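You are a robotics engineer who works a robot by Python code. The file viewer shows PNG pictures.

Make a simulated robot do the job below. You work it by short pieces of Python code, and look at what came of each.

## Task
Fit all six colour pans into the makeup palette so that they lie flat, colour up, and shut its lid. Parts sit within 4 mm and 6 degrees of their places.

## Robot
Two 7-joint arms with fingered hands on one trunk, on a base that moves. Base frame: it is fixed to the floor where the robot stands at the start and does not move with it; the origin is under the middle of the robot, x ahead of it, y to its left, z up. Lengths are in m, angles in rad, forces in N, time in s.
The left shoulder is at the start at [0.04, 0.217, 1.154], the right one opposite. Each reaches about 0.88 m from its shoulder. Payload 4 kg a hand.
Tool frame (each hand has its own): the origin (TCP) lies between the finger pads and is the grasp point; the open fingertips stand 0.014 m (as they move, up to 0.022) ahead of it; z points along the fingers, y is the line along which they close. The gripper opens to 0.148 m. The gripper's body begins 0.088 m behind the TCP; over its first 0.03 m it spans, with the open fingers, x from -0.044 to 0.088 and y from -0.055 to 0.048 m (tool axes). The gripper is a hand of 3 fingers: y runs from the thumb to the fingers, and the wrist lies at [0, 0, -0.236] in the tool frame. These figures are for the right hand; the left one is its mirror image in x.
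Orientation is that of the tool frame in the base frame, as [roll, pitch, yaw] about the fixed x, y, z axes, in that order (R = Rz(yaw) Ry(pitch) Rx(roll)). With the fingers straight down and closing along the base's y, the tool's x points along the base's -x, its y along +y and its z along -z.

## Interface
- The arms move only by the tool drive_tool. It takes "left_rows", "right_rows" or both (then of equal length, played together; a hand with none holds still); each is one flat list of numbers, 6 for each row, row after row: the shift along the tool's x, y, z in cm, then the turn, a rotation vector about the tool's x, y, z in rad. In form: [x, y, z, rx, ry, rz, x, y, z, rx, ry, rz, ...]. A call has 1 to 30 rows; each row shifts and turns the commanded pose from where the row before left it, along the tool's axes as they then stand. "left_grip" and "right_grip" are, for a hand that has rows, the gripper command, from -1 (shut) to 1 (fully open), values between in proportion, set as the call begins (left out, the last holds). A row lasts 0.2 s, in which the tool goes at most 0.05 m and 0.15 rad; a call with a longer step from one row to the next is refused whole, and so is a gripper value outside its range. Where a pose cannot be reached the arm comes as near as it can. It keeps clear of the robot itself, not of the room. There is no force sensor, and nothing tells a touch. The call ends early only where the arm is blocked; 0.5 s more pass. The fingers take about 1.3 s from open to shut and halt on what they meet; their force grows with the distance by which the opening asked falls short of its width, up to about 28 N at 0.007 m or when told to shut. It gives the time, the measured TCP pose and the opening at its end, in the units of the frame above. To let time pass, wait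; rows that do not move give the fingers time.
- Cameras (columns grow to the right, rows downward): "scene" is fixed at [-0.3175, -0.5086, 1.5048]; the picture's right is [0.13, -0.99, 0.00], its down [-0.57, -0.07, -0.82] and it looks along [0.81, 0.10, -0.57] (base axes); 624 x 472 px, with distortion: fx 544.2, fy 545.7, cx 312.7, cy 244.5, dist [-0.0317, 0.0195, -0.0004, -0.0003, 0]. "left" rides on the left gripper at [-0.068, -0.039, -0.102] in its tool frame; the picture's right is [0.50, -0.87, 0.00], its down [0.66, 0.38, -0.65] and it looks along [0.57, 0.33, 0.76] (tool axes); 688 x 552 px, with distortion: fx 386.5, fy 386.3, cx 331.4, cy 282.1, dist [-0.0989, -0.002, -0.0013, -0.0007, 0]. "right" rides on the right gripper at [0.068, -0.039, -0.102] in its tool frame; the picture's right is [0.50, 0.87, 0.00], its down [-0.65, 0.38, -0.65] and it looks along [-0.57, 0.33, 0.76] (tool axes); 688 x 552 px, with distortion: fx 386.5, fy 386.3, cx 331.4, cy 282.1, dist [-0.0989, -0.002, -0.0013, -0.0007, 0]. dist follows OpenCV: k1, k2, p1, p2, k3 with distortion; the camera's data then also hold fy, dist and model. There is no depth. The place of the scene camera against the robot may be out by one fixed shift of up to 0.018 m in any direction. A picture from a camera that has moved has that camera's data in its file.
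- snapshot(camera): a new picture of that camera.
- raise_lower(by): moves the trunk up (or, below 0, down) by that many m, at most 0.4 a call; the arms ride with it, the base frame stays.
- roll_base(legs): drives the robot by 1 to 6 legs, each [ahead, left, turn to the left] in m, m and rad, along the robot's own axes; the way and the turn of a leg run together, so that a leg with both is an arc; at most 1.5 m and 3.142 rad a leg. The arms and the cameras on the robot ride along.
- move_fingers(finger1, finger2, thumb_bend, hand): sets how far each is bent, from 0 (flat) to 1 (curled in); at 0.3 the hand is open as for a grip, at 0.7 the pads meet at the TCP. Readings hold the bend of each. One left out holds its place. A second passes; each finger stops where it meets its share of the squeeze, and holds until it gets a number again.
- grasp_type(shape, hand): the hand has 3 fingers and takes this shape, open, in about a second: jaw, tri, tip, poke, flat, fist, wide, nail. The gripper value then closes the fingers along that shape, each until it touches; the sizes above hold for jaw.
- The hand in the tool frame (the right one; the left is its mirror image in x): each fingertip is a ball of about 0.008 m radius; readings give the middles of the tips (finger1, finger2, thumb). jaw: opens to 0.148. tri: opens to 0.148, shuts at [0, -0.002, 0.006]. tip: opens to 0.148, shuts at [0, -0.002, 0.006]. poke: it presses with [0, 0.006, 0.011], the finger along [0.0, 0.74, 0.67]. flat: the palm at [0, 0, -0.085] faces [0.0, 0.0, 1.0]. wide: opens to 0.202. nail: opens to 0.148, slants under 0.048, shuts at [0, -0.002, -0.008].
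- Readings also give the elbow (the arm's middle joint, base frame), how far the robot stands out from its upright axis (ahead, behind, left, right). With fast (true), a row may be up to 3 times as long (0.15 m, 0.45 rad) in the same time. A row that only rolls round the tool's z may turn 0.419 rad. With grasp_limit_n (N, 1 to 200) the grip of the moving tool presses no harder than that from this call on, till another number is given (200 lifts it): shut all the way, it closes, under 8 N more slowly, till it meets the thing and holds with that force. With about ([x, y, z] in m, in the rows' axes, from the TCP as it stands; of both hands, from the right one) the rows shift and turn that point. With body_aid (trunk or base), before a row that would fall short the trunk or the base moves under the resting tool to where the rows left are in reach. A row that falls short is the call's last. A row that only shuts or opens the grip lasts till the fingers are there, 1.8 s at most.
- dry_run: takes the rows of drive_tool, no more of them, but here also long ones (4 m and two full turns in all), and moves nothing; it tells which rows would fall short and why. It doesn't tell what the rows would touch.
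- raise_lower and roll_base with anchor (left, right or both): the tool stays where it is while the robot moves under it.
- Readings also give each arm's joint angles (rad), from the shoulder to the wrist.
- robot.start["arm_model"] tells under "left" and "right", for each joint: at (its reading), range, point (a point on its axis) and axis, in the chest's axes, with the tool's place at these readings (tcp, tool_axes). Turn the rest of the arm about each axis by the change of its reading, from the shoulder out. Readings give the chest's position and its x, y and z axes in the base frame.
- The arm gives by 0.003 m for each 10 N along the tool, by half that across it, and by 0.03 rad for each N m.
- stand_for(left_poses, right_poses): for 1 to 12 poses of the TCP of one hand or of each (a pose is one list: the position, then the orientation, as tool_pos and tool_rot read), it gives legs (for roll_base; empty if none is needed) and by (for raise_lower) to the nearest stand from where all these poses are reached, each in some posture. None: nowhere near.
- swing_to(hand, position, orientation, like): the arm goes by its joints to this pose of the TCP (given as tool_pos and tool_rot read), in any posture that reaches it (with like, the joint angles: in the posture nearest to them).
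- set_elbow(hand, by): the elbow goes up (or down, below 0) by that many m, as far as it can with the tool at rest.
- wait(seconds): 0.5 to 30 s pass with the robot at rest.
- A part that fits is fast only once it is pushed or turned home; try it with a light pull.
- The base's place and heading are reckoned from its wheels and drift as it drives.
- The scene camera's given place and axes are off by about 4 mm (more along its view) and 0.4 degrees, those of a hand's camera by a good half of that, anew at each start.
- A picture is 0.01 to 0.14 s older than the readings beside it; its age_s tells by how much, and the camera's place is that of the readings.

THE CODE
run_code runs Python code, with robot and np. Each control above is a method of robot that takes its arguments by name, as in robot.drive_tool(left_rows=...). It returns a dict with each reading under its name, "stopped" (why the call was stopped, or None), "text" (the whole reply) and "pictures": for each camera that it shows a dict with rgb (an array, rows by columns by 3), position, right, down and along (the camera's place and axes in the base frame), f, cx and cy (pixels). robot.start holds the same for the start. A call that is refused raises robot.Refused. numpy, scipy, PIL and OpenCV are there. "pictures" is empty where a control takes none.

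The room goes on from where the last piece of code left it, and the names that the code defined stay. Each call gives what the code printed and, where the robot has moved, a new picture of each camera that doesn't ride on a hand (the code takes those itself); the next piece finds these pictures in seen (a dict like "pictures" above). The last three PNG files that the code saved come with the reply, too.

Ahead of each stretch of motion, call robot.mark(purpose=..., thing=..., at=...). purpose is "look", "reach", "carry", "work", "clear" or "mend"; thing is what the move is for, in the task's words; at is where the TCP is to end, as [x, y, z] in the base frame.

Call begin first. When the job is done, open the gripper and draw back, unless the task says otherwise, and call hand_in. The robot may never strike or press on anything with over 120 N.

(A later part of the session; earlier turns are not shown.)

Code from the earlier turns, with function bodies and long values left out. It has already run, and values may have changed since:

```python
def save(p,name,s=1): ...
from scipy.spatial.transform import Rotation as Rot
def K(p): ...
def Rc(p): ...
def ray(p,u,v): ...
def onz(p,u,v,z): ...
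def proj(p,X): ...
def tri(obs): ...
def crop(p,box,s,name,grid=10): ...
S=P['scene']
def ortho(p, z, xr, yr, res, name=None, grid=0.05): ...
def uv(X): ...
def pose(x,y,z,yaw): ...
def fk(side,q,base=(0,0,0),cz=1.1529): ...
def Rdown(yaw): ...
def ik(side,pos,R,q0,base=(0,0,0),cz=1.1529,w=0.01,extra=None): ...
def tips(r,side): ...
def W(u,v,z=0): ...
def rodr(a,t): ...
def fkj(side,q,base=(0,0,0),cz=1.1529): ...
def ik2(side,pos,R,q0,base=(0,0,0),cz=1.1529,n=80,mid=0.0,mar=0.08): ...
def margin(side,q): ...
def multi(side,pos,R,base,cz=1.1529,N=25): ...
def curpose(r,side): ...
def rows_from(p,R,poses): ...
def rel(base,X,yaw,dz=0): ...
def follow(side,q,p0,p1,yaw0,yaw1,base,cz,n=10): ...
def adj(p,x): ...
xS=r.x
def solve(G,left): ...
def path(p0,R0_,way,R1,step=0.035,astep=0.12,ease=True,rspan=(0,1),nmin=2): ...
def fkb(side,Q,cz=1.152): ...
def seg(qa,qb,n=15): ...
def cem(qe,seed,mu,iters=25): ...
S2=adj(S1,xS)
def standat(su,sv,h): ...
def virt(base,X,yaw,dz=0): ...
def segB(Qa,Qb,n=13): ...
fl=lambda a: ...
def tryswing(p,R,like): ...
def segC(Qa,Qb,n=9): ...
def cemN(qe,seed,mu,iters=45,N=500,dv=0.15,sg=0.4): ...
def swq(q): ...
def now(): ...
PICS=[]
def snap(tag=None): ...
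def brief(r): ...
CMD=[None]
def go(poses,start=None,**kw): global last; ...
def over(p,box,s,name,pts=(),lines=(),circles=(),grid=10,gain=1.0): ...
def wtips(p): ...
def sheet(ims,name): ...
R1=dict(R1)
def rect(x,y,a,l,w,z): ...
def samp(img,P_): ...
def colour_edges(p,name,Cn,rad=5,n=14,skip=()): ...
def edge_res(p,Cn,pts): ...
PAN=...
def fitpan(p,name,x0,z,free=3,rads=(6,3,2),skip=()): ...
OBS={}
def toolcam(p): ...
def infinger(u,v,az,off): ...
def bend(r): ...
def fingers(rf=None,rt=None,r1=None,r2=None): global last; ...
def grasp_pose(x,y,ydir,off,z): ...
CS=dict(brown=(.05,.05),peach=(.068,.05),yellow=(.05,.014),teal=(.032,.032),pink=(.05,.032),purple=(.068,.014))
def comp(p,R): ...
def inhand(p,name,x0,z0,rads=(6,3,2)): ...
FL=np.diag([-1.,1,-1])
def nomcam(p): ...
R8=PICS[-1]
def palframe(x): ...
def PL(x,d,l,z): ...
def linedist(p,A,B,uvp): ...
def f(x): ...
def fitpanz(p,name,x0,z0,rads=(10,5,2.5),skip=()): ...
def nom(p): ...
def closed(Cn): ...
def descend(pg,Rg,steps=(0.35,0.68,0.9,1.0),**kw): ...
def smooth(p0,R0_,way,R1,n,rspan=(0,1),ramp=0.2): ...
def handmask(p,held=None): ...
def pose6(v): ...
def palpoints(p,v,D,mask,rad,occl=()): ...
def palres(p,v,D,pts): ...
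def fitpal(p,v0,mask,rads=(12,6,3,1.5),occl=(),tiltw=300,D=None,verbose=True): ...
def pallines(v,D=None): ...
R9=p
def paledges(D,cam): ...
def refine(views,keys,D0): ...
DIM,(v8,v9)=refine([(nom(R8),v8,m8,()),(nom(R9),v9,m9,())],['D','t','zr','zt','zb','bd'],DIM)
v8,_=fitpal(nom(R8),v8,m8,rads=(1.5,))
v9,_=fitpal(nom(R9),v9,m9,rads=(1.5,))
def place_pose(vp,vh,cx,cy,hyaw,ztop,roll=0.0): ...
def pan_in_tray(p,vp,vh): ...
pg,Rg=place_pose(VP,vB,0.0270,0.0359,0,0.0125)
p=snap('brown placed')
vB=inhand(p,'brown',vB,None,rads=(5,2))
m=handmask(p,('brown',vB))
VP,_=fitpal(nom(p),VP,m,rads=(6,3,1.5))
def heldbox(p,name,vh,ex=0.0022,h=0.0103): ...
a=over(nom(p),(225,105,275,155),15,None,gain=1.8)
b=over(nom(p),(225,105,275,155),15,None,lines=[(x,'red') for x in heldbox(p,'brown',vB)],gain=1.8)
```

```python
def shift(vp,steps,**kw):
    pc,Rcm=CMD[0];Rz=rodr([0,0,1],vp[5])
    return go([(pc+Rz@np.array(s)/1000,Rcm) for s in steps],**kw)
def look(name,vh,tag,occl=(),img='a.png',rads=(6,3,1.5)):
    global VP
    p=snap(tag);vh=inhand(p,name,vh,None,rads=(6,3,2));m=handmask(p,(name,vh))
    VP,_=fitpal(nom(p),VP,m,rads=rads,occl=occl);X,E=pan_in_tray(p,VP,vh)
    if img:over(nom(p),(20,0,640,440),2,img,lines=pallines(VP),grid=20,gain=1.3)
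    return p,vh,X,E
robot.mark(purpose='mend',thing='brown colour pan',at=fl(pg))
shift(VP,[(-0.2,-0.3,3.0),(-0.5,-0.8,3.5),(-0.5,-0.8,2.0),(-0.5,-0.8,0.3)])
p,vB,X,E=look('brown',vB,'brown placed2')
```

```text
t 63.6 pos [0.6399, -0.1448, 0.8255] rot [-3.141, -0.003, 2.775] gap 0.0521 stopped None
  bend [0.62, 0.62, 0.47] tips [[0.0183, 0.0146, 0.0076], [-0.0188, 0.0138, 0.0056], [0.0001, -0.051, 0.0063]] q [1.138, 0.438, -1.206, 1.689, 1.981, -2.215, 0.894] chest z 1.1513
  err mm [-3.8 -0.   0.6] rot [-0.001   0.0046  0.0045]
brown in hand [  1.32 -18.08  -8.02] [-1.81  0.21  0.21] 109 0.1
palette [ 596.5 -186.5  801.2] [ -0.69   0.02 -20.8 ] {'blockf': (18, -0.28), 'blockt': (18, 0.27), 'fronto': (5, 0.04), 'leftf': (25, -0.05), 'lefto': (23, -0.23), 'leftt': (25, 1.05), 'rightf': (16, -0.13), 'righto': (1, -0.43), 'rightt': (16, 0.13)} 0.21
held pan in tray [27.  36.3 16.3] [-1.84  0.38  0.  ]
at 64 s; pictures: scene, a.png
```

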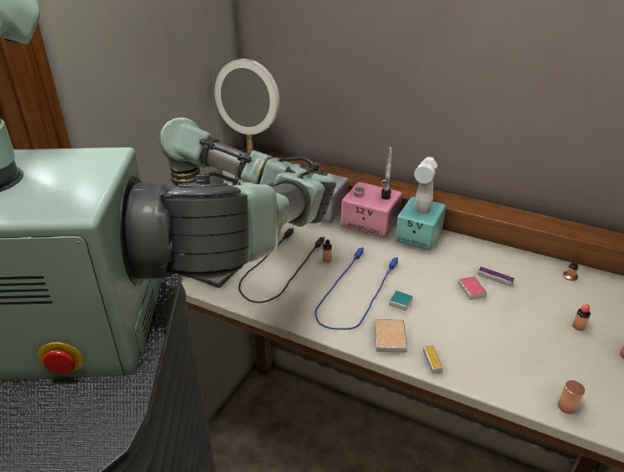

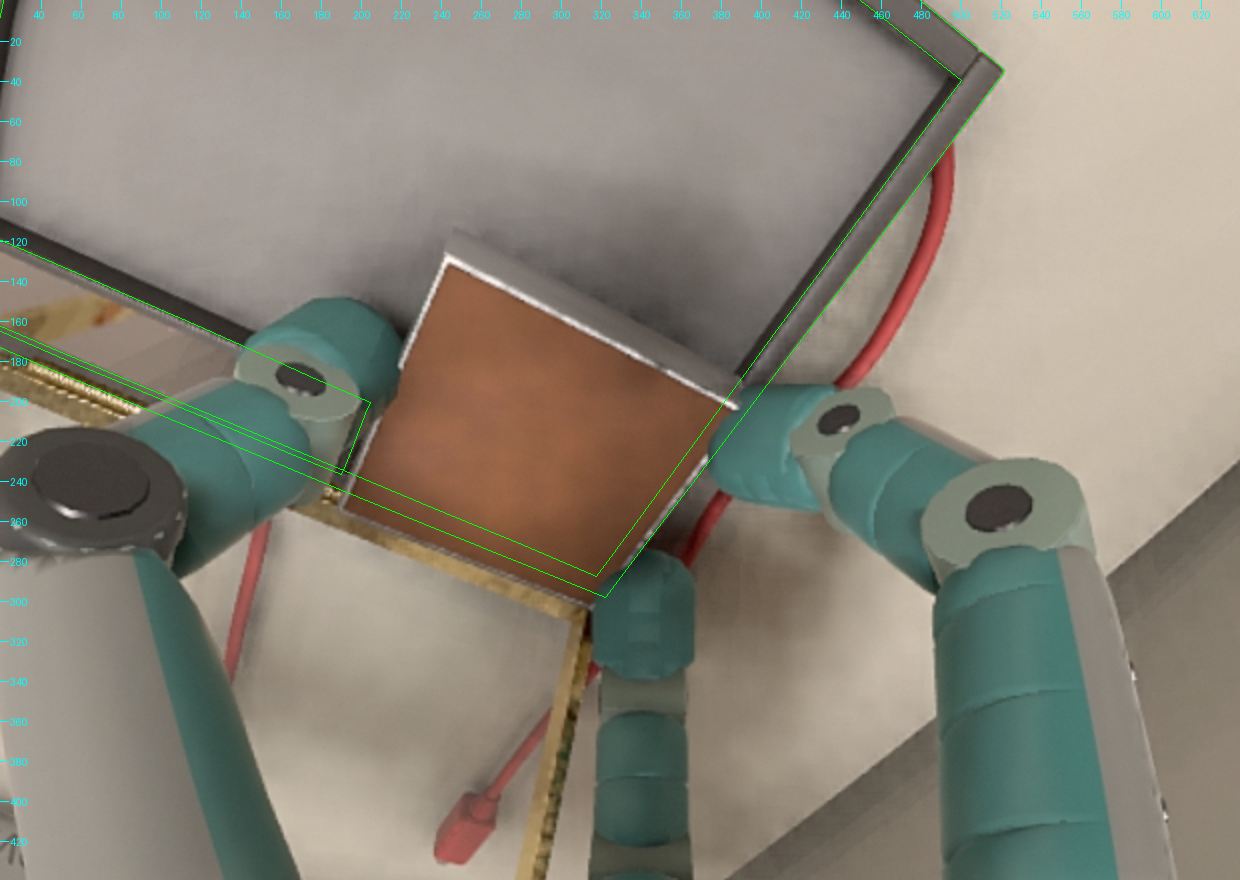

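```python
shift(VP,[(0,0,3.0),(0,0,5.5)])
p,vB,X,E=look('brown',vB,'brown up')
```

```text
t 64.4 pos [0.6387, -0.1465, 0.827] rot [-3.138, -0.002, 2.774] gap 0.0523 stopped None
  bend [0.62, 0.62, 0.47] tips [[0.0179, 0.015, 0.0071], [-0.0174, 0.0141, 0.0069], [0.0, -0.0504, 0.0067]] q [1.145, 0.44, -1.213, 1.693, 1.988, -2.215, 0.901] chest z 1.151
  err mm [-5.  -1.7 -3.4] rot [-0.0041  0.0048  0.0035]
brown in hand [  1.18 -17.42  -8.23] [-2.33 -0.42  0.21] 111 0.12
palette [ 595.3 -187.6  801.8] [ -0.68  -0.01 -20.84] {'blockf': (18, -0.18), 'blockt': (18, 0.29), 'fronto': (5, 0.11), 'leftf': (25, -0.08), 'lefto': (24, -0.25), 'leftt': (25, 1.0), 'rightf': (16, -0.21), 'righto': (4, -0.39), 'rightt': (16, 0.19)} 0.22
held pan in tray [27.1 36.4 17. ] [-2.54 -0.3  -0.01]
at 64 s; pictures: scene, a.png
```

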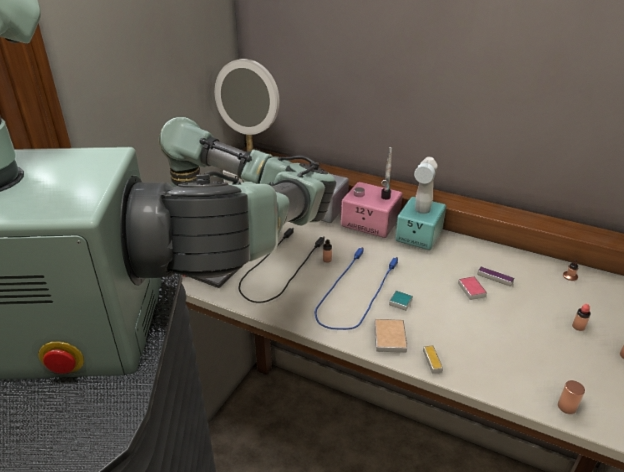

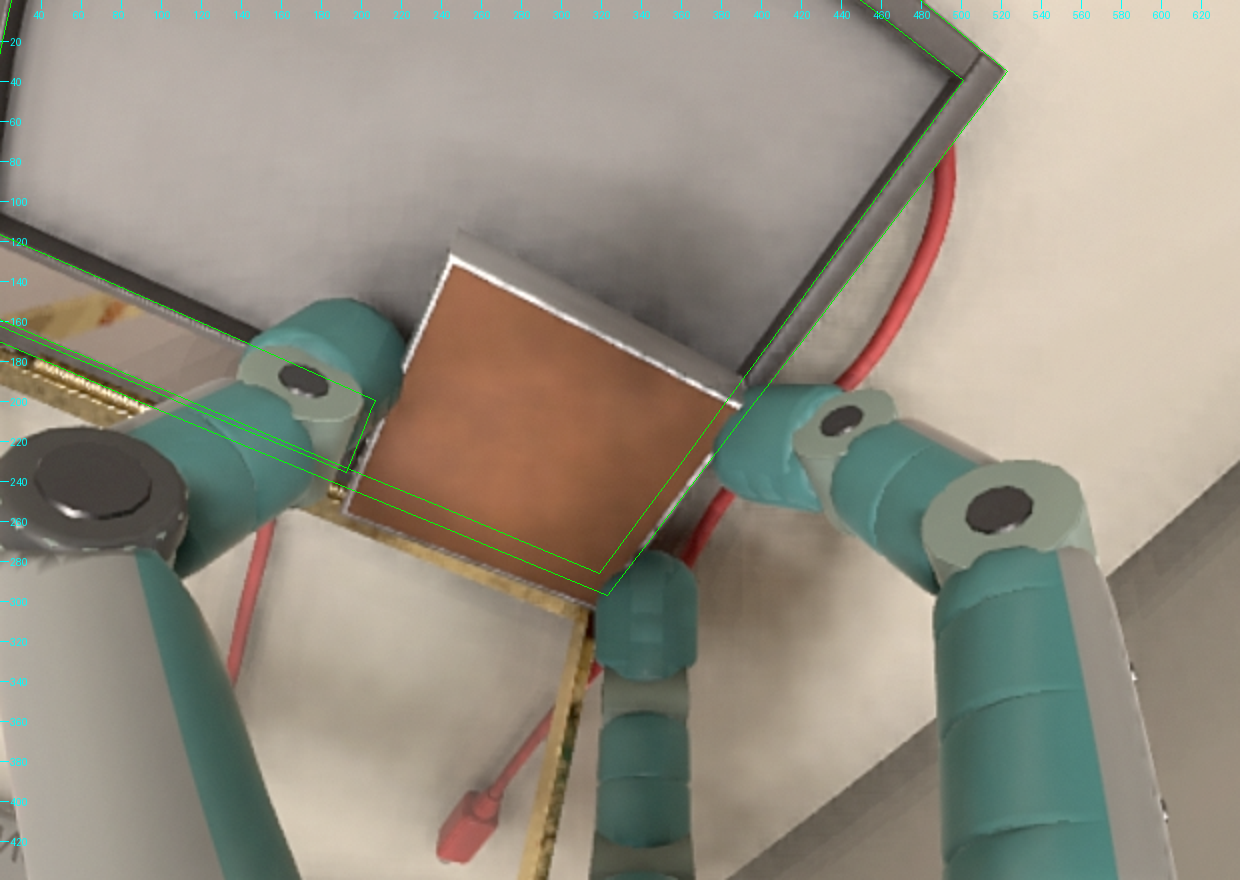

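```python
shift(VP,[(-0.4,-1.0,0.5),(-0.4,-1.0,0.5)])
p,vB,X,E=look('brown',vB,'brown up2',img=None)
if X[1]<0.0358 and X[1]>0.0349:
    dz=12.8-X[2]*1000
    shift(VP,[(0,0,dz/2),(0,0,dz)])
    p,vB,X,E=look('brown',vB,'brown down3')
```

```text
t 65.0 pos [0.6395, -0.1456, 0.8277] rot [-3.138, 0.0, 2.774] gap 0.0523 stopped None
  bend [0.62, 0.61, 0.48] tips [[0.0168, 0.0156, 0.0073], [-0.0194, 0.014, 0.0063], [0.0, -0.0504, 0.0067]] q [1.147, 0.443, -1.215, 1.698, 1.99, -2.215, 0.902] chest z 1.151
  err mm [-3.5 -0.  -3.2] rot [-0.0049  0.0029  0.0035]
brown in hand [  1.52 -16.53  -8.  ] [-2.06 -1.01 -0.6 ] 109 0.11
palette [ 596.2 -185.9  801.5] [ -0.68  -0.04 -20.8 ] {'blockf': (18, -0.27), 'blockt': (18, 0.24), 'fronto': (5, 0.11), 'leftf': (26, -0.1), 'lefto': (24, -0.22), 'leftt': (25, 0.97), 'rightf': (16, -0.14), 'righto': (9, -0.2), 'rightt': (16, 0.28)} 0.21
held pan in tray [27.6 36.4 18.2] [-2.26 -1.01 -0.86]
at 65 s; pictures: scene
```

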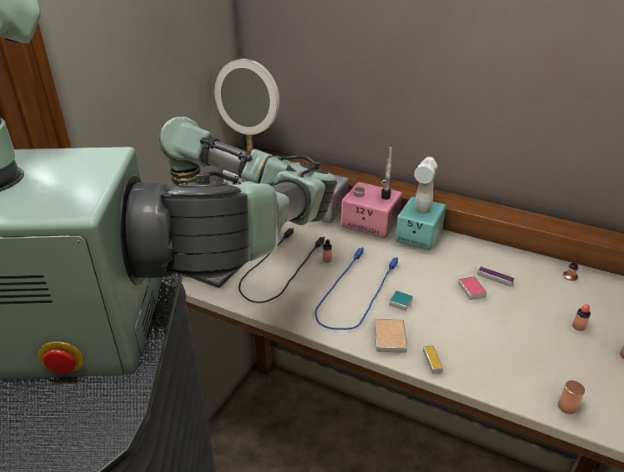

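```python
Q=PICS[-5:];print([q['tag'] for q in Q])
sheet([over(q,(360,150,440,270),4,None,gain=1.8) for q in Q],'a.png')
sheet([over(q,(290,240,380,340),4,None,gain=1.8) for q in Q[1:]],'b.png')
sheet([over(q,(150,140,250,270),4,None,gain=1.8) for q in Q[1:]],'c.png')
```

```text
['brown pre-place', 'brown placed', 'brown placed2', 'brown up', 'brown up2']
at 65 s; pictures: a.png, b.png, c.png
```

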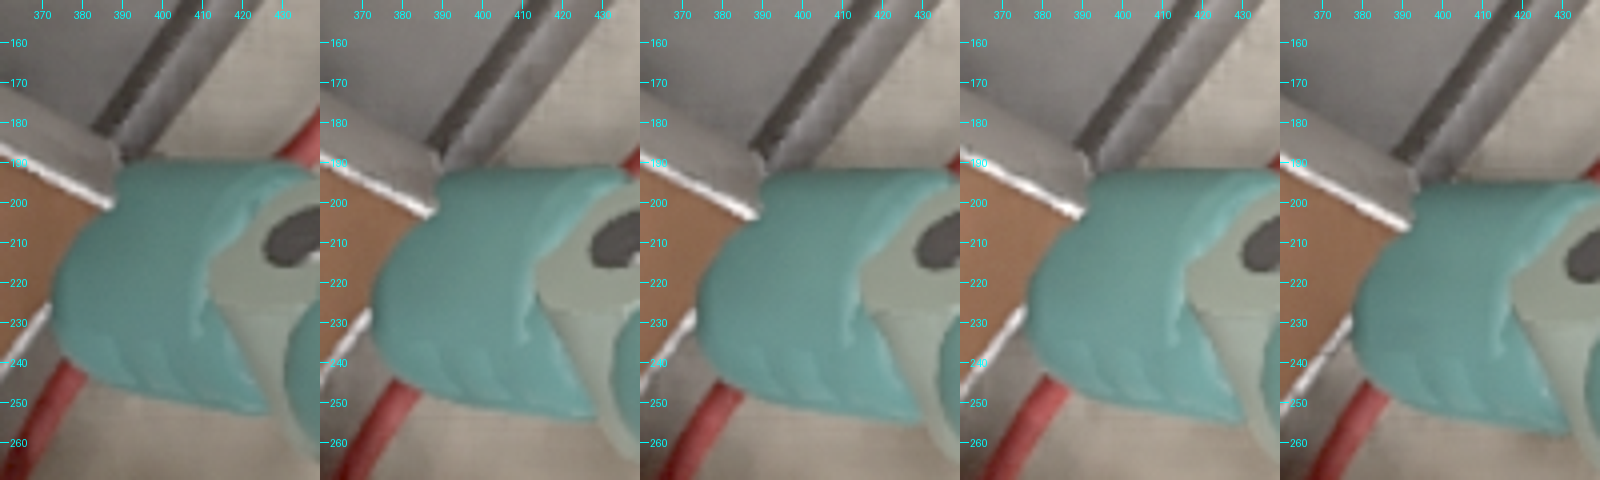

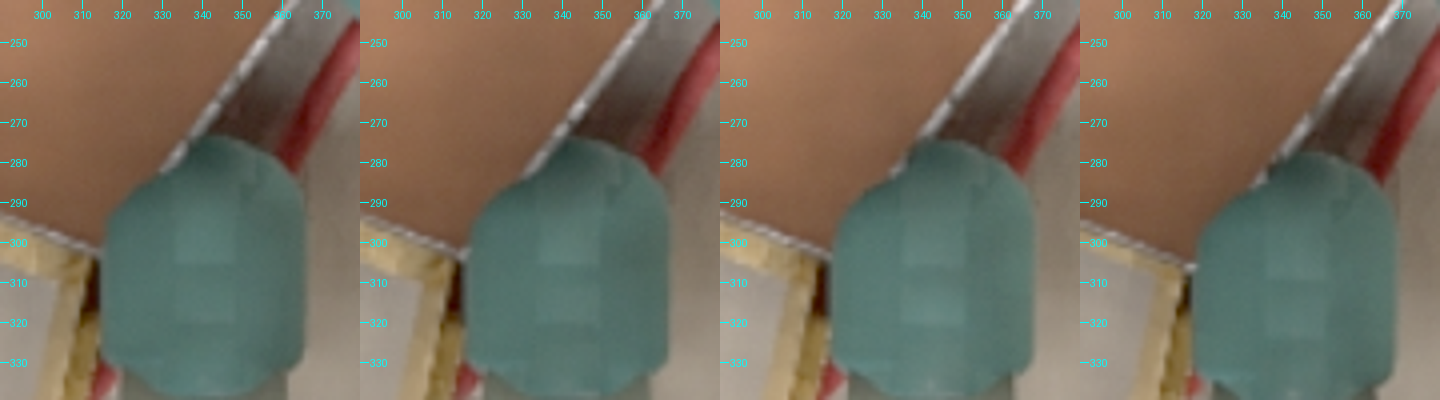

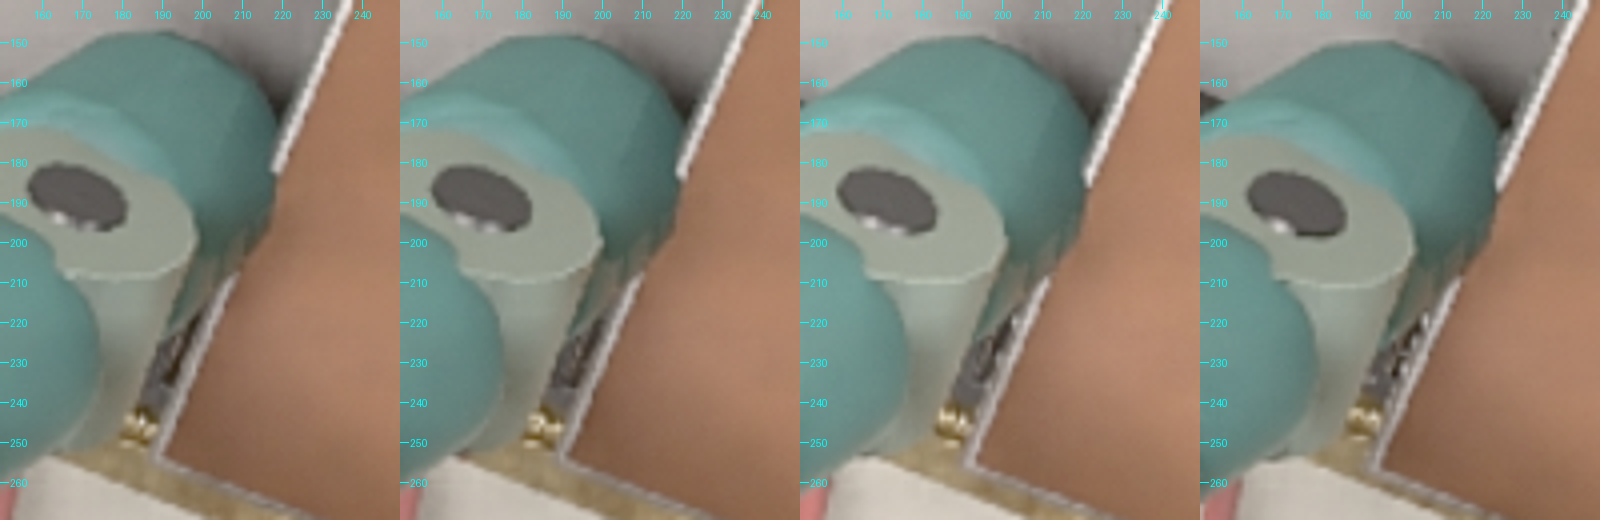

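```python
last=robot.wait(seconds=1.0);brief(last)
p,vB,X,E=look('brown',vB,'brown wait2',img=None)
```

```text
t 66.0 pos [0.6393, -0.1453, 0.828] rot [-3.138, 0.0, 2.774] gap 0.0523 stopped None
  bend [0.62, 0.61, 0.48] tips [[0.0168, 0.0156, 0.0073], [-0.0194, 0.014, 0.0063], [0.0001, -0.0485, 0.0059]] q [1.147, 0.442, -1.215, 1.698, 1.991, -2.215, 0.904] chest z 1.151
brown in hand [  1.67 -16.39  -7.95] [-1.95 -1.   -0.75] 110 0.12
palette [ 596.1 -185.9  801.5] [ -0.68  -0.06 -20.76] {'blockf': (19, -0.26), 'blockt': (19, 0.27), 'fronto': (5, 0.14), 'leftf': (26, -0.08), 'lefto': (25, -0.24), 'leftt': (25, 0.97), 'rightf': (16, -0.14), 'righto': (9, -0.33), 'rightt': (16, 0.27)} 0.24
held pan in tray [27.5 36.8 18.6] [-2.16 -1.   -1.05]
at 66 s; pictures: scene
```

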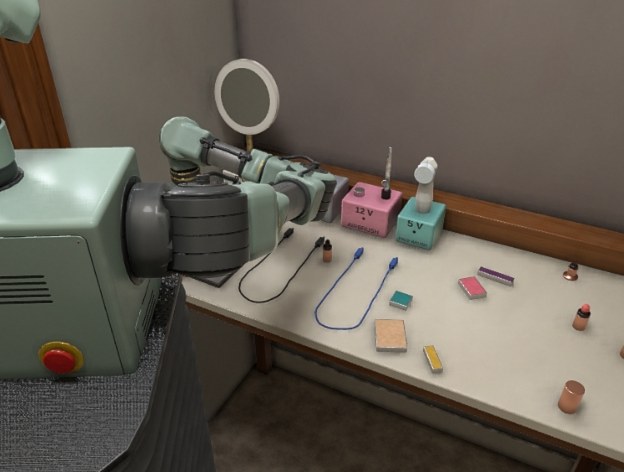

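```python
pg,Rg=place_pose(VP,vB,0.0266,0.0355,0,0.0183)
descend(pg,Rg,steps=(0.7,1.0))
p,vB,X,E=look('brown',vB,'brown up3',img=None)
if 0.0349<X[1]<0.0360 and X[0]<0.0272 and abs(E[2])<0.008:
    dz=13.0-X[2]*1000
    shift(VP,[(0,0,dz/2),(0,0,dz)])
    p,vB,X,E=look('brown',vB,'brown down3')
```

```text
t 66.7 pos [0.637, -0.1464, 0.8267] rot [-3.136, 0.0, 2.791] gap 0.0526 stopped None
  bend [0.62, 0.61, 0.48] tips [[0.0168, 0.0156, 0.0073], [-0.0194, 0.014, 0.0063], [0.0001, -0.0485, 0.0059]] q [1.145, 0.447, -1.215, 1.707, 1.993, -2.217, 0.892] chest z 1.151
  err mm [-4.4  0.  -4. ] rot [-0.0101  0.0048  0.0022]
brown in hand [  1.75 -16.27  -8.07] [-1.89 -1.23 -0.91] 109 0.1
palette [ 595.7 -186.   800.7] [ -0.66  -0.07 -20.75] {'blockf': (18, -0.29), 'blockt': (18, 0.3), 'fronto': (6, 0.05), 'leftf': (25, -0.07), 'lefto': (22, -0.21), 'leftt': (25, 1.02), 'rightf': (16, -0.26), 'righto': (15, -0.14), 'rightt': (16, 0.34)} 0.26
held pan in tray [26.5 35.3 18. ] [-2.21 -1.24 -0.24]
t 67.7 pos [0.6379, -0.1457, 0.8247] rot [-3.141, -0.004, 2.793] gap 0.0525 stopped None
  bend [0.62, 0.61, 0.48] tips [[0.017, 0.0166, 0.0059], [-0.0196, 0.015, 0.0066], [0.0001, -0.0485, 0.0059]] q [1.119, 0.44, -1.185, 1.702, 1.986, -2.241, 0.89] chest z 1.153
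  err mm [-3.5  0.7 -0.9] rot [-0.004   0.0069  0.0042]
brown in hand [  1.81 -16.15  -7.6 ] [-1.41 -0.92 -1.1 ] 109 0.09
palette [ 596.9 -184.9  800.4] [ -0.65  -0.08 -20.76] {'blockf': (18, -0.24), 'blockt': (18, 0.32), 'fronto': (6, 0.08), 'leftf': (25, -0.02), 'lefto': (23, -0.27), 'leftt': (24, 0.75), 'rightf': (16, -0.14), 'righto': (10, -0.23), 'rightt': (17, 0.23)} 0.24
held pan in tray [26.4 35.  16.7] [-1.45 -0.69 -0.31]
at 68 s; pictures: scene, a.png
```

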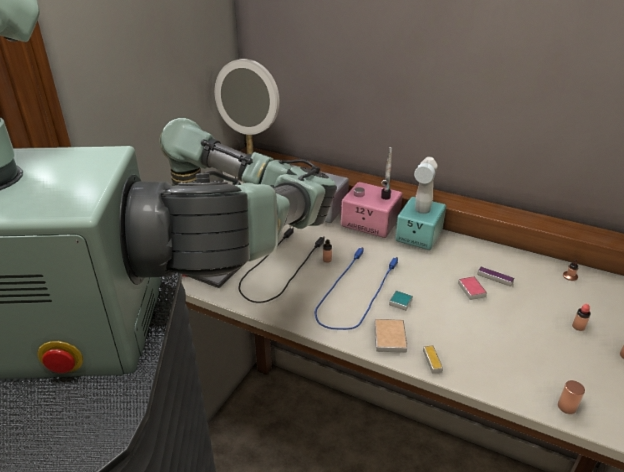

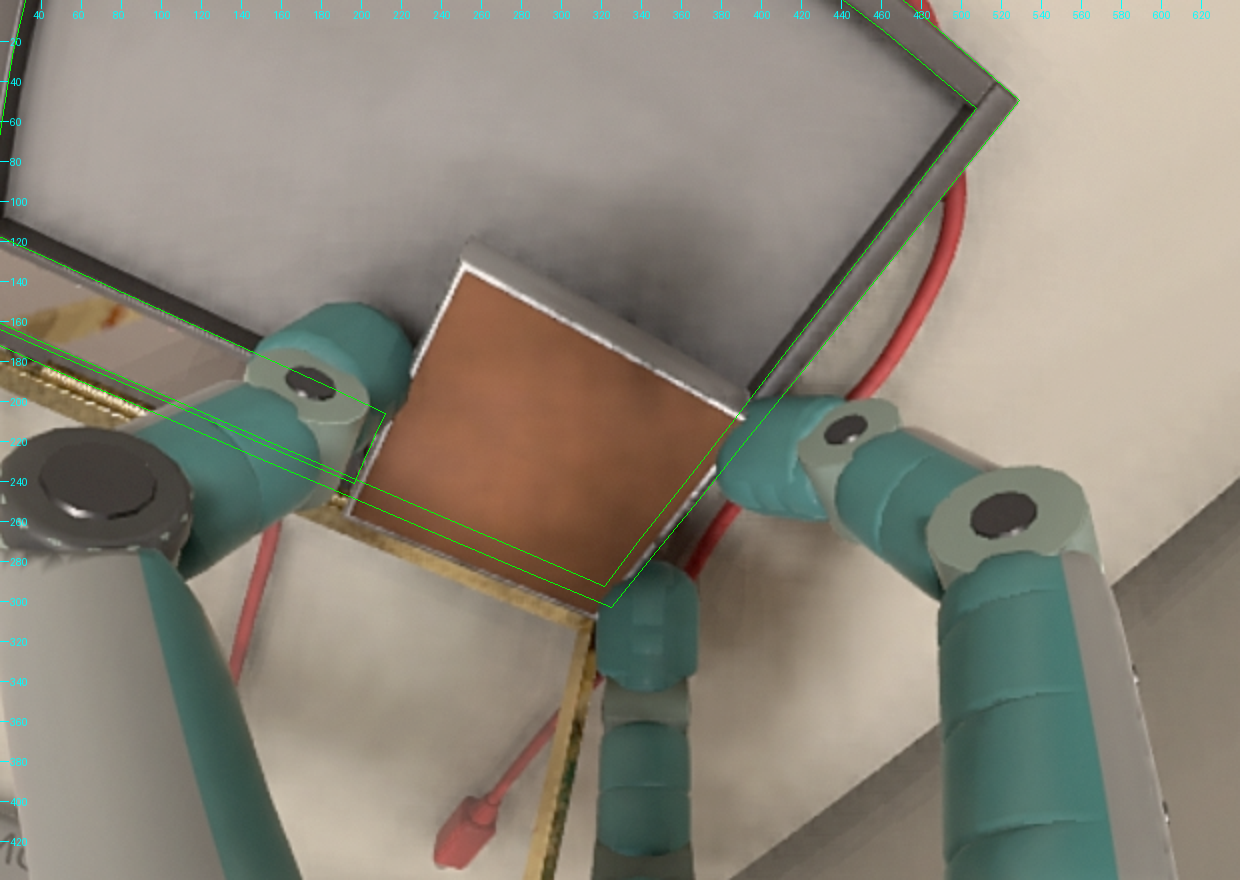

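```python
a=over(nom(p),(355,160,415,220),13,None,gain=1.8);b=over(nom(p),(355,160,415,220),13,None,lines=pallines(VP)+[(x,'red') for x in heldbox(p,'brown',vB)],gain=1.8);sheet([a,b],'a.png')
a=over(nom(p),(180,205,230,270),13,None,gain=1.8);b=over(nom(p),(180,205,230,270),13,None,lines=pallines(VP)+[(x,'red') for x in heldbox(p,'brown',vB)],gain=1.8);sheet([a,b],'b.png')
# scale check in views that hold both the pans and the tray
for nm,q,z0 in [('R1',R1,None),('S',adj(S,xS),None)]:
    m=np.zeros(q['rgb'].shape[:2],'u1')
    if nm=='R1': m[360:,310:358]=1
    vv,_=fitpal(q,np.array([0.594,-0.186,0.803,0,0,VP[5]]),m,rads=(3,2,1.5),tiltw=3000)
for n in ['peach','brown','yellow']:
    fitpanz(R1,n,OBS['R1',n][0],0.81,rads=(3,2));fitpanz(S2,n,OBS['S',n][0],0.81,rads=(2,1.5))
```

```text
palette [ 590.8 -188.6  803.8] [ -0.    -0.   -20.89] {'backf': (22, -0.39), 'backt': (22, 1.37), 'blockf': (33, -0.33), 'blockt': (32, 0.38), 'fronto': (41, 0.05), 'leftf': (24, -0.38), 'lefto': (23, -0.19), 'leftt': (20, 1.1), 'righto': (45, -0.05)} 0.33
palette [ 594.5 -187.2  801.6] [ -0.     0.   -20.95] {'backf': (22, -0.26), 'backt': (22, 1.23), 'blockf': (33, -0.23), 'blockt': (33, 0.11), 'fronto': (46, -0.05), 'leftf': (50, -0.18), 'lefto': (31, 0.28), 'leftt': (27, 0.54), 'righto': (54, -0.01)} 0.19
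peach xy [ 419.5 -569.9] yaw 4.62 top 806.5 [17, 13, 16, 14] 0.07
peach xy [ 419.8 -571.2] yaw 4.69 top 808.7 [9, 9, 8, 9] 0.04
brown xy [ 355.5 -790.9] yaw 10.39 top 808.6 [14, 18, 17, 8] 0.06
brown xy [ 366.2 -795.9] yaw 10.49 top 798.5 [8, 9, 8, 9] 0.07
yellow xy [ 366.2 -662.5] yaw -21.88 top 809.2 [15, 4, 15, 4] 0.06
yellow xy [ 368.2 -663.6] yaw -21.64 top 808.3 [7, 3, 7, 3] 0.09
at 68 s; pictures: a.png, b.png
```

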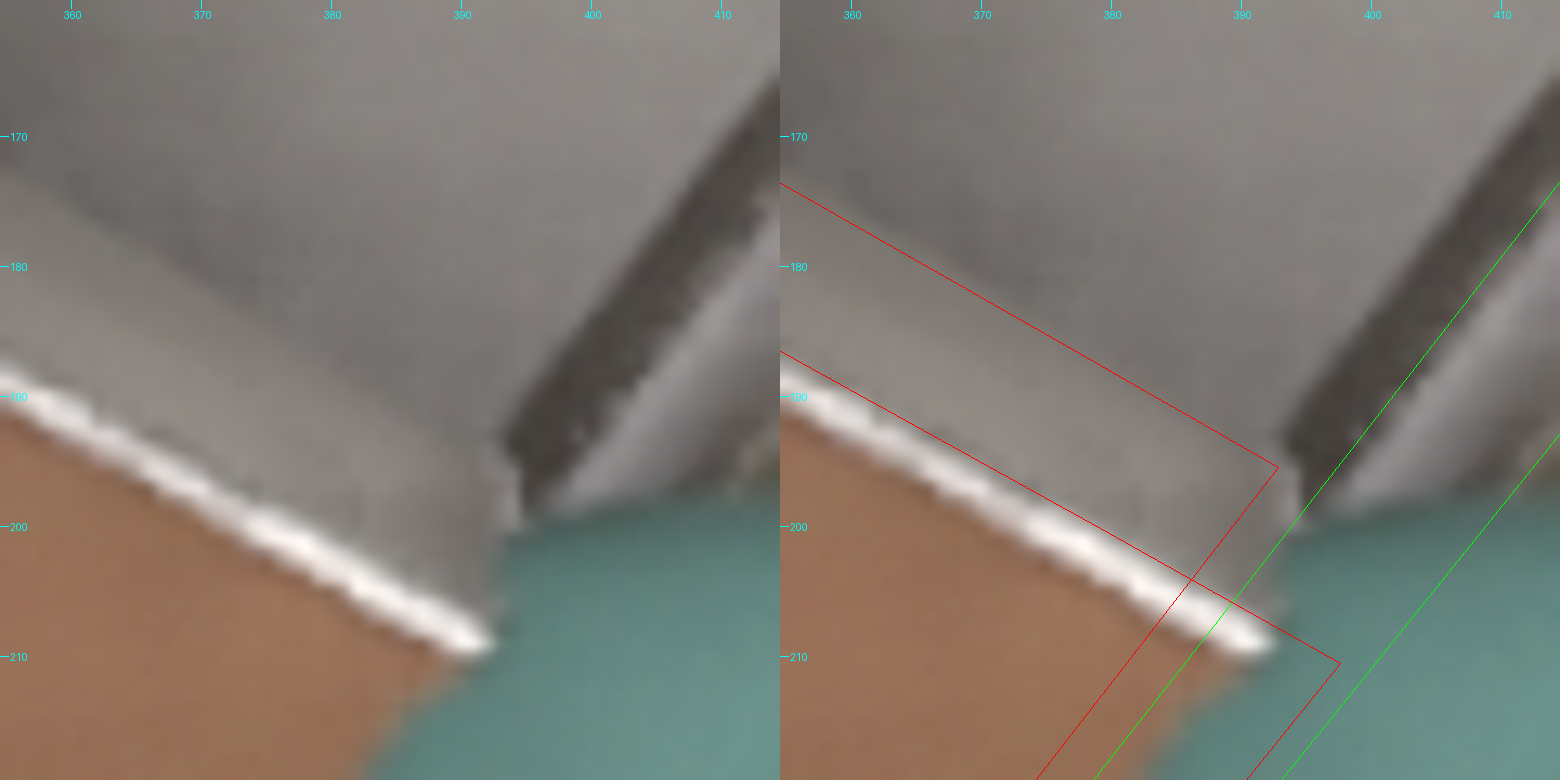

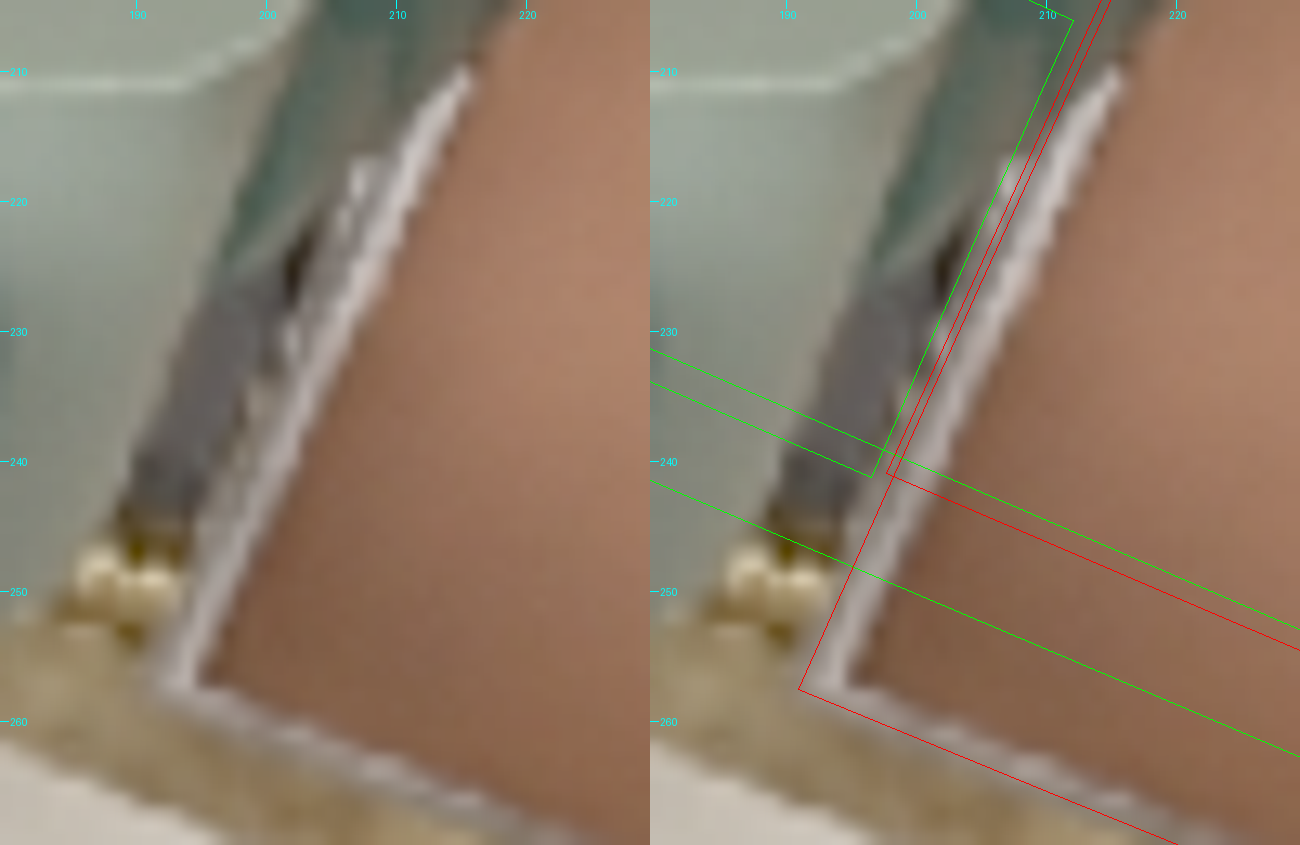

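```python
def tray_ortho(p,vp,z,xr,yr,res):
    o,R=pose6(vp);q=dict(p);q['position']=(p['position']-o)@R;q['right'],q['down'],q['along']=(R.T@Rc(p)).T
    return ortho(q,z,xr,yr,res,None,0.02)
v1,_=fitpal(R1,np.array([0.591,-0.188,0.804,0,0,VP[5]]),np.zeros((552,688),'u1'),rads=(2,1.5),tiltw=3000,verbose=False)
sheet([tray_ortho(q,vv,-0.003,(-0.075,0.085),(0.04,0.105),0.0002) for q,vv in [(nom(R8),v8),(nom(R9),v9),(nom(p),VP),(R1,v1),(adj(S,xS),np.array([0.5945,-0.1872,0.8016,0,0,np.radians(-20.95)]))]],'a.png')
```

```text
at 68 s; pictures: a.png
```

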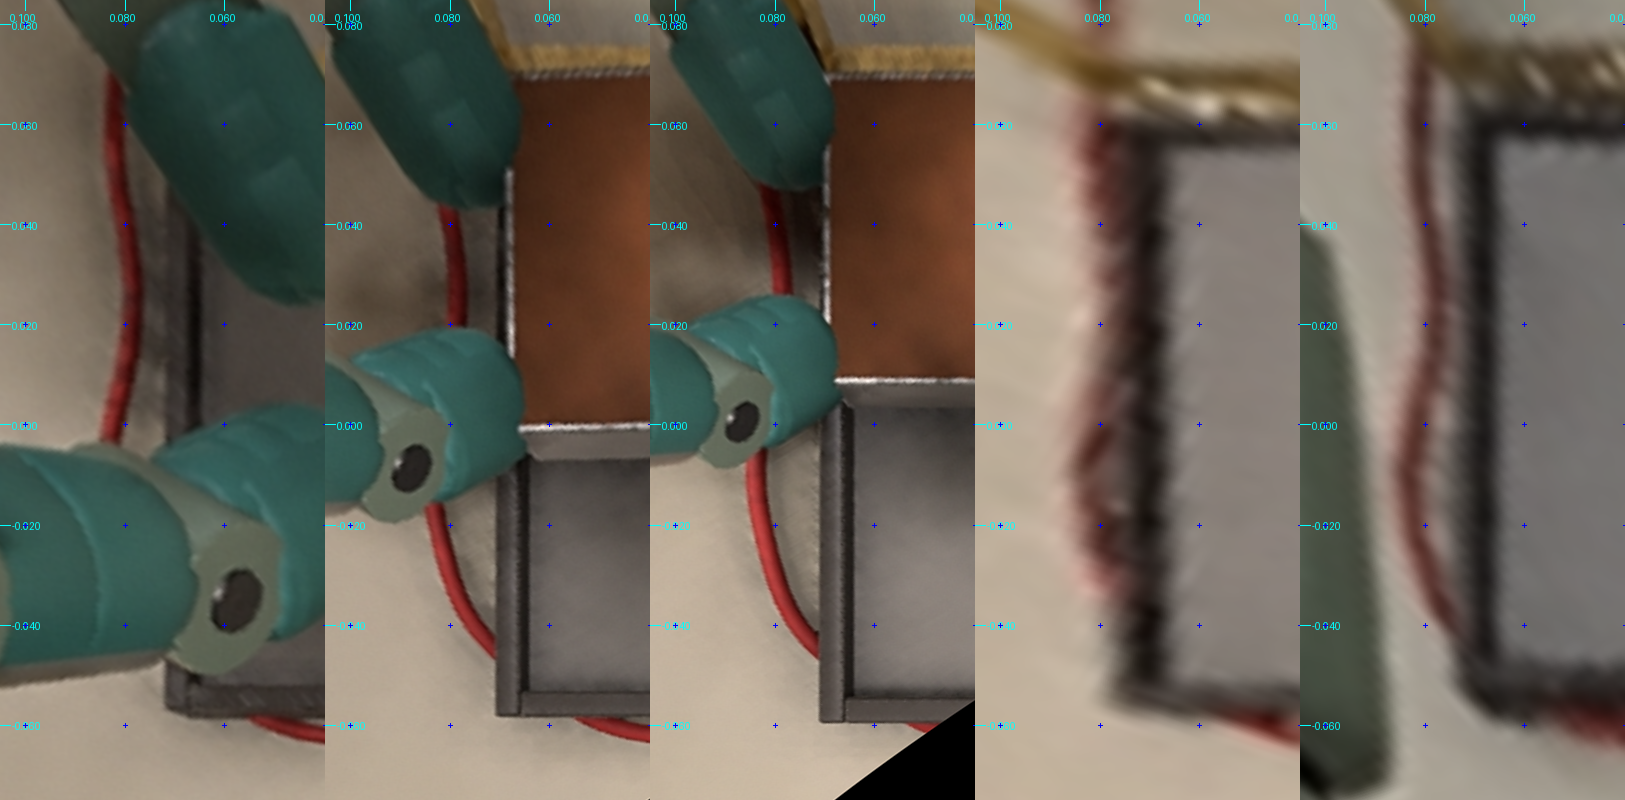

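```python
robot.mark(purpose='clear',thing='brown colour pan',at=fl(now()[0]+[0,0,0.03]))
shift(VP,[(0,0.3,2.6)])
p,vB,X,E=look('brown',vB,'brown eased',img=None)
fingers(rf=0.033)
p,vB2,X,E=look('brown',vB,'brown released')
```

```text
t 68.6 pos [0.6379, -0.1456, 0.8245] rot [-3.136, -0.002, 2.79] gap 0.0529 stopped None
  bend [0.62, 0.61, 0.48] tips [[0.0166, 0.0173, 0.0062], [-0.0202, 0.0154, 0.0051], [0.0001, -0.0485, 0.0059]] q [1.122, 0.44, -1.19, 1.703, 1.988, -2.241, 0.895] chest z 1.1544
  err mm [-3.6  0.5 -3.7] rot [-0.0094  0.0067  0.0012]
brown in hand [  1.97 -15.42  -7.51] [-1.33 -0.59 -1.45] 110 0.1
palette [ 596.8 -184.9  800.5] [ -0.65  -0.1  -20.91] {'blockf': (18, -0.25), 'blockt': (18, 0.33), 'fronto': (6, 0.13), 'leftf': (25, -0.1), 'lefto': (22, -0.27), 'leftt': (25, 1.01), 'rightf': (16, -0.2), 'righto': (10, -0.36), 'rightt': (17, 0.35)} 0.28
held pan in tray [26.6 35.9 16.6] [-1.65 -0.48 -0.68]
t 69.5 pos [0.6367, -0.1457, 0.8245] rot [-3.136, -0.002, 2.79] gap 0.0605 stopped None
  bend [0.57, 0.57, 0.47] tips [[0.0243, 0.0227, 0.0063], [-0.0266, 0.02, 0.0054], [0.0001, -0.0497, 0.0056]] q [1.122, 0.438, -1.192, 1.703, 1.986, -2.241, 0.897] chest z 1.1544
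brown in hand [  1.62 -15.12  -9.2 ] [-4.85  0.09 -0.74] 112 0.07
palette [ 595.7 -185.5  800.9] [ -0.65  -0.1  -20.89] {'blockf': (18, -0.27), 'blockt': (17, 0.26), 'fronto': (6, 0.07), 'leftf': (24, -0.08), 'lefto': (20, -0.3), 'leftt': (24, 1.07), 'rightf': (16, -0.15), 'righto': (8, -0.26), 'rightt': (17, 0.18)} 0.22
held pan in tray [26.  36.6 14.5] [-5.17  0.2   0.01]
at 70 s; pictures: scene, a.png
```

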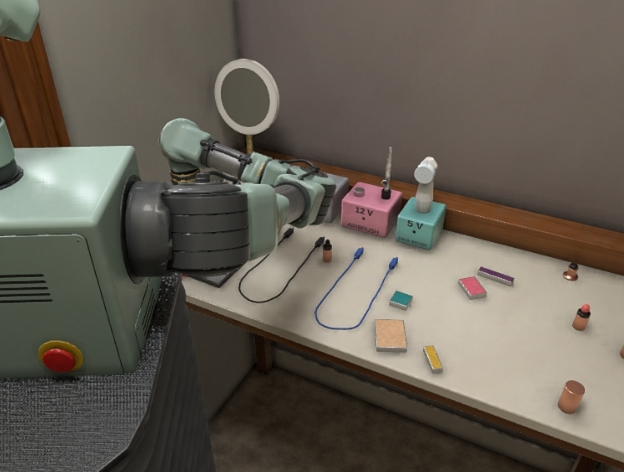

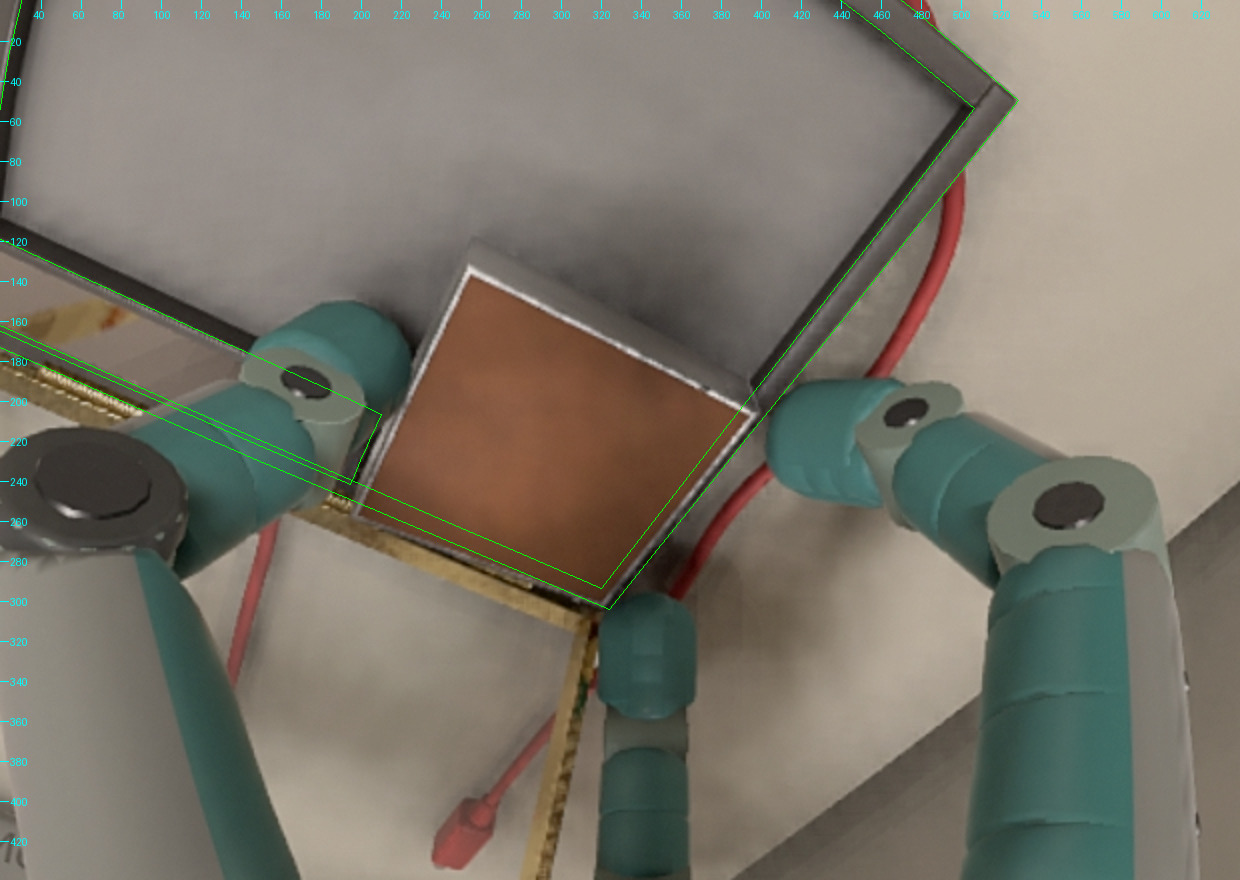

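```python
fingers(rt=0.060)
p,vB2,X,E=look('brown',vB2,'brown released2')
```

```text
t 71.0 pos [0.6366, -0.1457, 0.8248] rot [-3.136, -0.002, 2.79] gap 0.0693 stopped None
  bend [0.56, 0.56, 0.42] tips [[0.0303, 0.0163, 0.0062], [-0.0285, 0.0172, 0.0059], [-0.0001, -0.0635, 0.0065]] q [1.122, 0.438, -1.19, 1.703, 1.986, -2.241, 0.897] chest z 1.1544
brown in hand [  1.71 -16.11 -11.63] [ 0.09 -0.07 -1.02] 112 0.06
palette [ 595.6 -185.6  800.9] [ -0.55  -0.14 -20.89] {'blockf': (15, -0.29), 'blockt': (15, 0.47), 'fronto': (6, 0.17), 'leftf': (20, -0.07), 'lefto': (16, -0.27), 'leftt': (18, 0.77), 'rightf': (16, -0.22), 'righto': (8, -0.23), 'rightt': (17, 0.3)} 0.25
held pan in tray [25.9 35.7 12.3] [-0.23  0.04 -0.27]
at 71 s; pictures: scene, a.png
```

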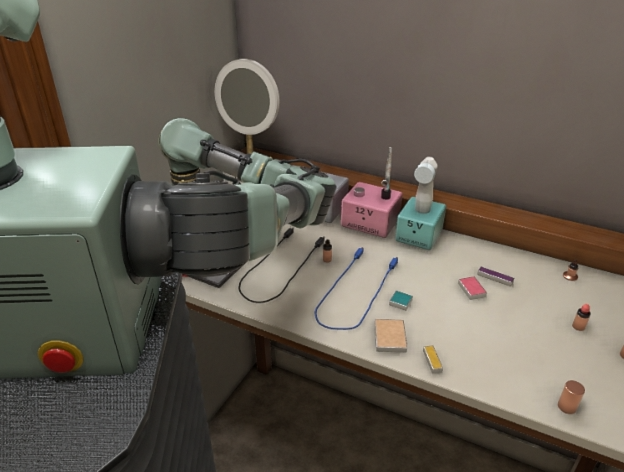

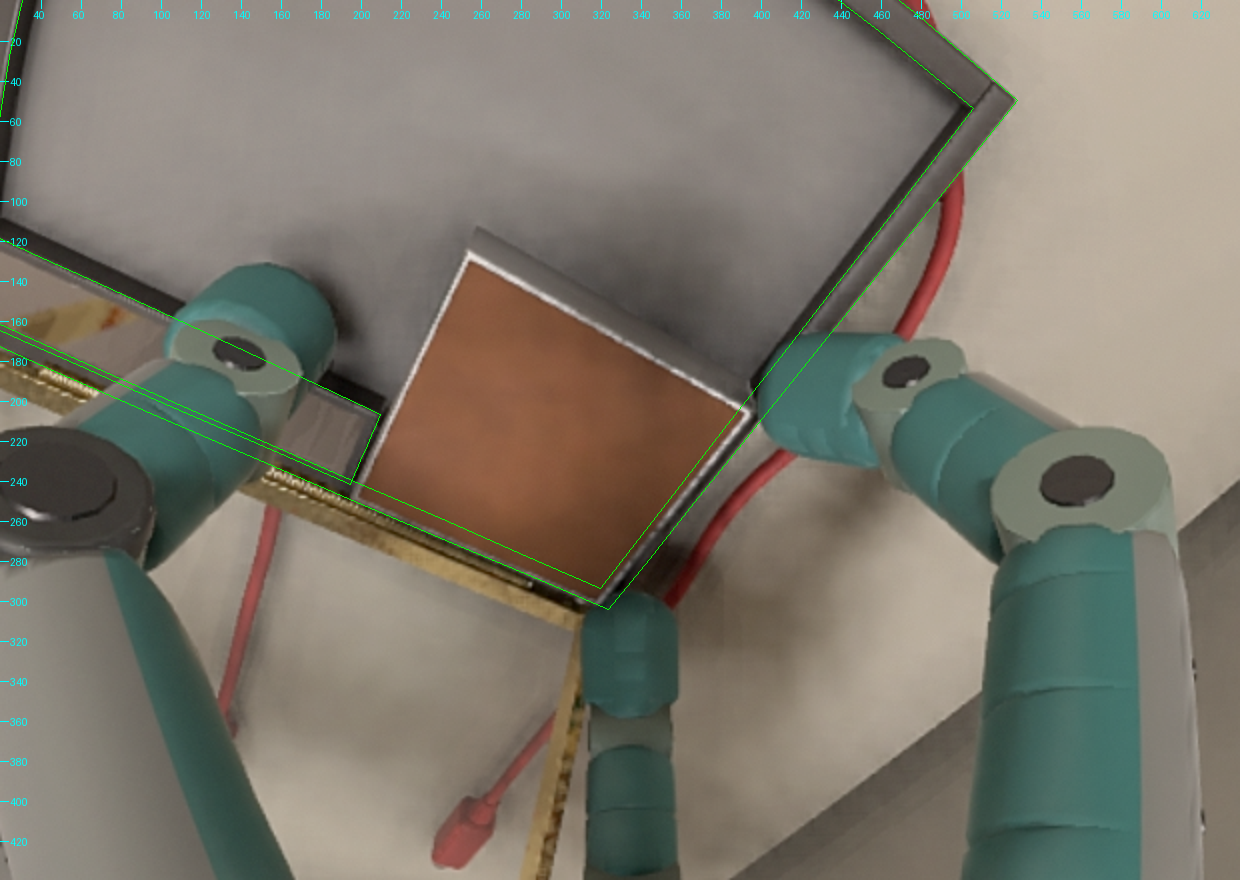

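```python
HP=0.0105
CELLS=dict(brown=(3,3),peach=(4,3),yellow=(3,1),teal=(2,2),pink=(3,2),purple=(4,1))
CS={n:(c[0]*.018-.00315,c[1]*.018-.00315) for n,c in CELLS.items()}
for n in PAN: PAN[n][3:]=CS[n]
def intray(p,vp):
    o,R=pose6(vp);q=dict(p);q['position']=(p['position']-o)@R;q['right'],q['down'],q['along']=(R.T@Rc(p)).T;return q
TRAY={}
TRAY['brown']=fitpanz(intray(nom(p),VP),'brown',[0.027,0.036,0],HP,rads=(4,2))
pc,Rcm=CMD[0]
x,y,a=PAN['purple'][:3]
pg,Rg=grasp_pose(x,y,a-np.pi/2,0.006,0.86)
robot.mark(purpose='reach',thing='purple colour pan',at=fl([pg[0],pg[1],0.81]))
poses=path(pc,Rcm,[pc+[-0.012,0.003,0.06],W(0.61,-0.08,0.91),W(0.70,-0.46,0.91),pg],Rg,step=0.04,rspan=(0.2,0.95))
d=robot.dry_run(right_rows=rows_from(pc,Rcm,poses+[(pg-[0,0,0.055],Rg)]))['text'];print(len(poses),d)
if 'every row' in d:
    go(poses)
    p=snap('purple hover');v=fitpanz(nom(p),'purple',PAN['purple'],0.807,rads=(18,8,3,2))
    over(nom(p),(0,0,688,480),2,'right.png',wtips(p),lines=[closed(rect(*v[:3],*CS['purple'],v[3]))],grid=20)
```

```text
brown xy [27.2 36.1] yaw -0.35 top 10.7 [28, 28, 28, 28] 0.13
21 every row is in reach
right fingertips at the last pose, as now bent (base frame): [[0.644, -0.771, 0.799], [0.62, -0.824, 0.799], [0.56, -0.764, 0.799]]
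t 76.6 pos [0.6162, -0.7908, 0.8606] rot [3.138, 0.003, 1.12] gap 0.0698 stopped None
  bend [0.56, 0.56, 0.42] tips [[0.0298, 0.0172, 0.0053], [-0.0285, 0.0172, 0.0059], [-0.0001, -0.0635, 0.0065]] q [1.089, 1.347, -1.087, 0.822, 2.054, -1.817, 0.642] chest z 1.1538
  err mm [-2.3 -0.7  0.6] rot [-0.0043 -0.0019  0.0016]
purple xy [ 619.7 -791.1] yaw 64.01 top 807.7 [28, 12, 28, 9] 0.09
at 77 s; pictures: scene, right.png
```

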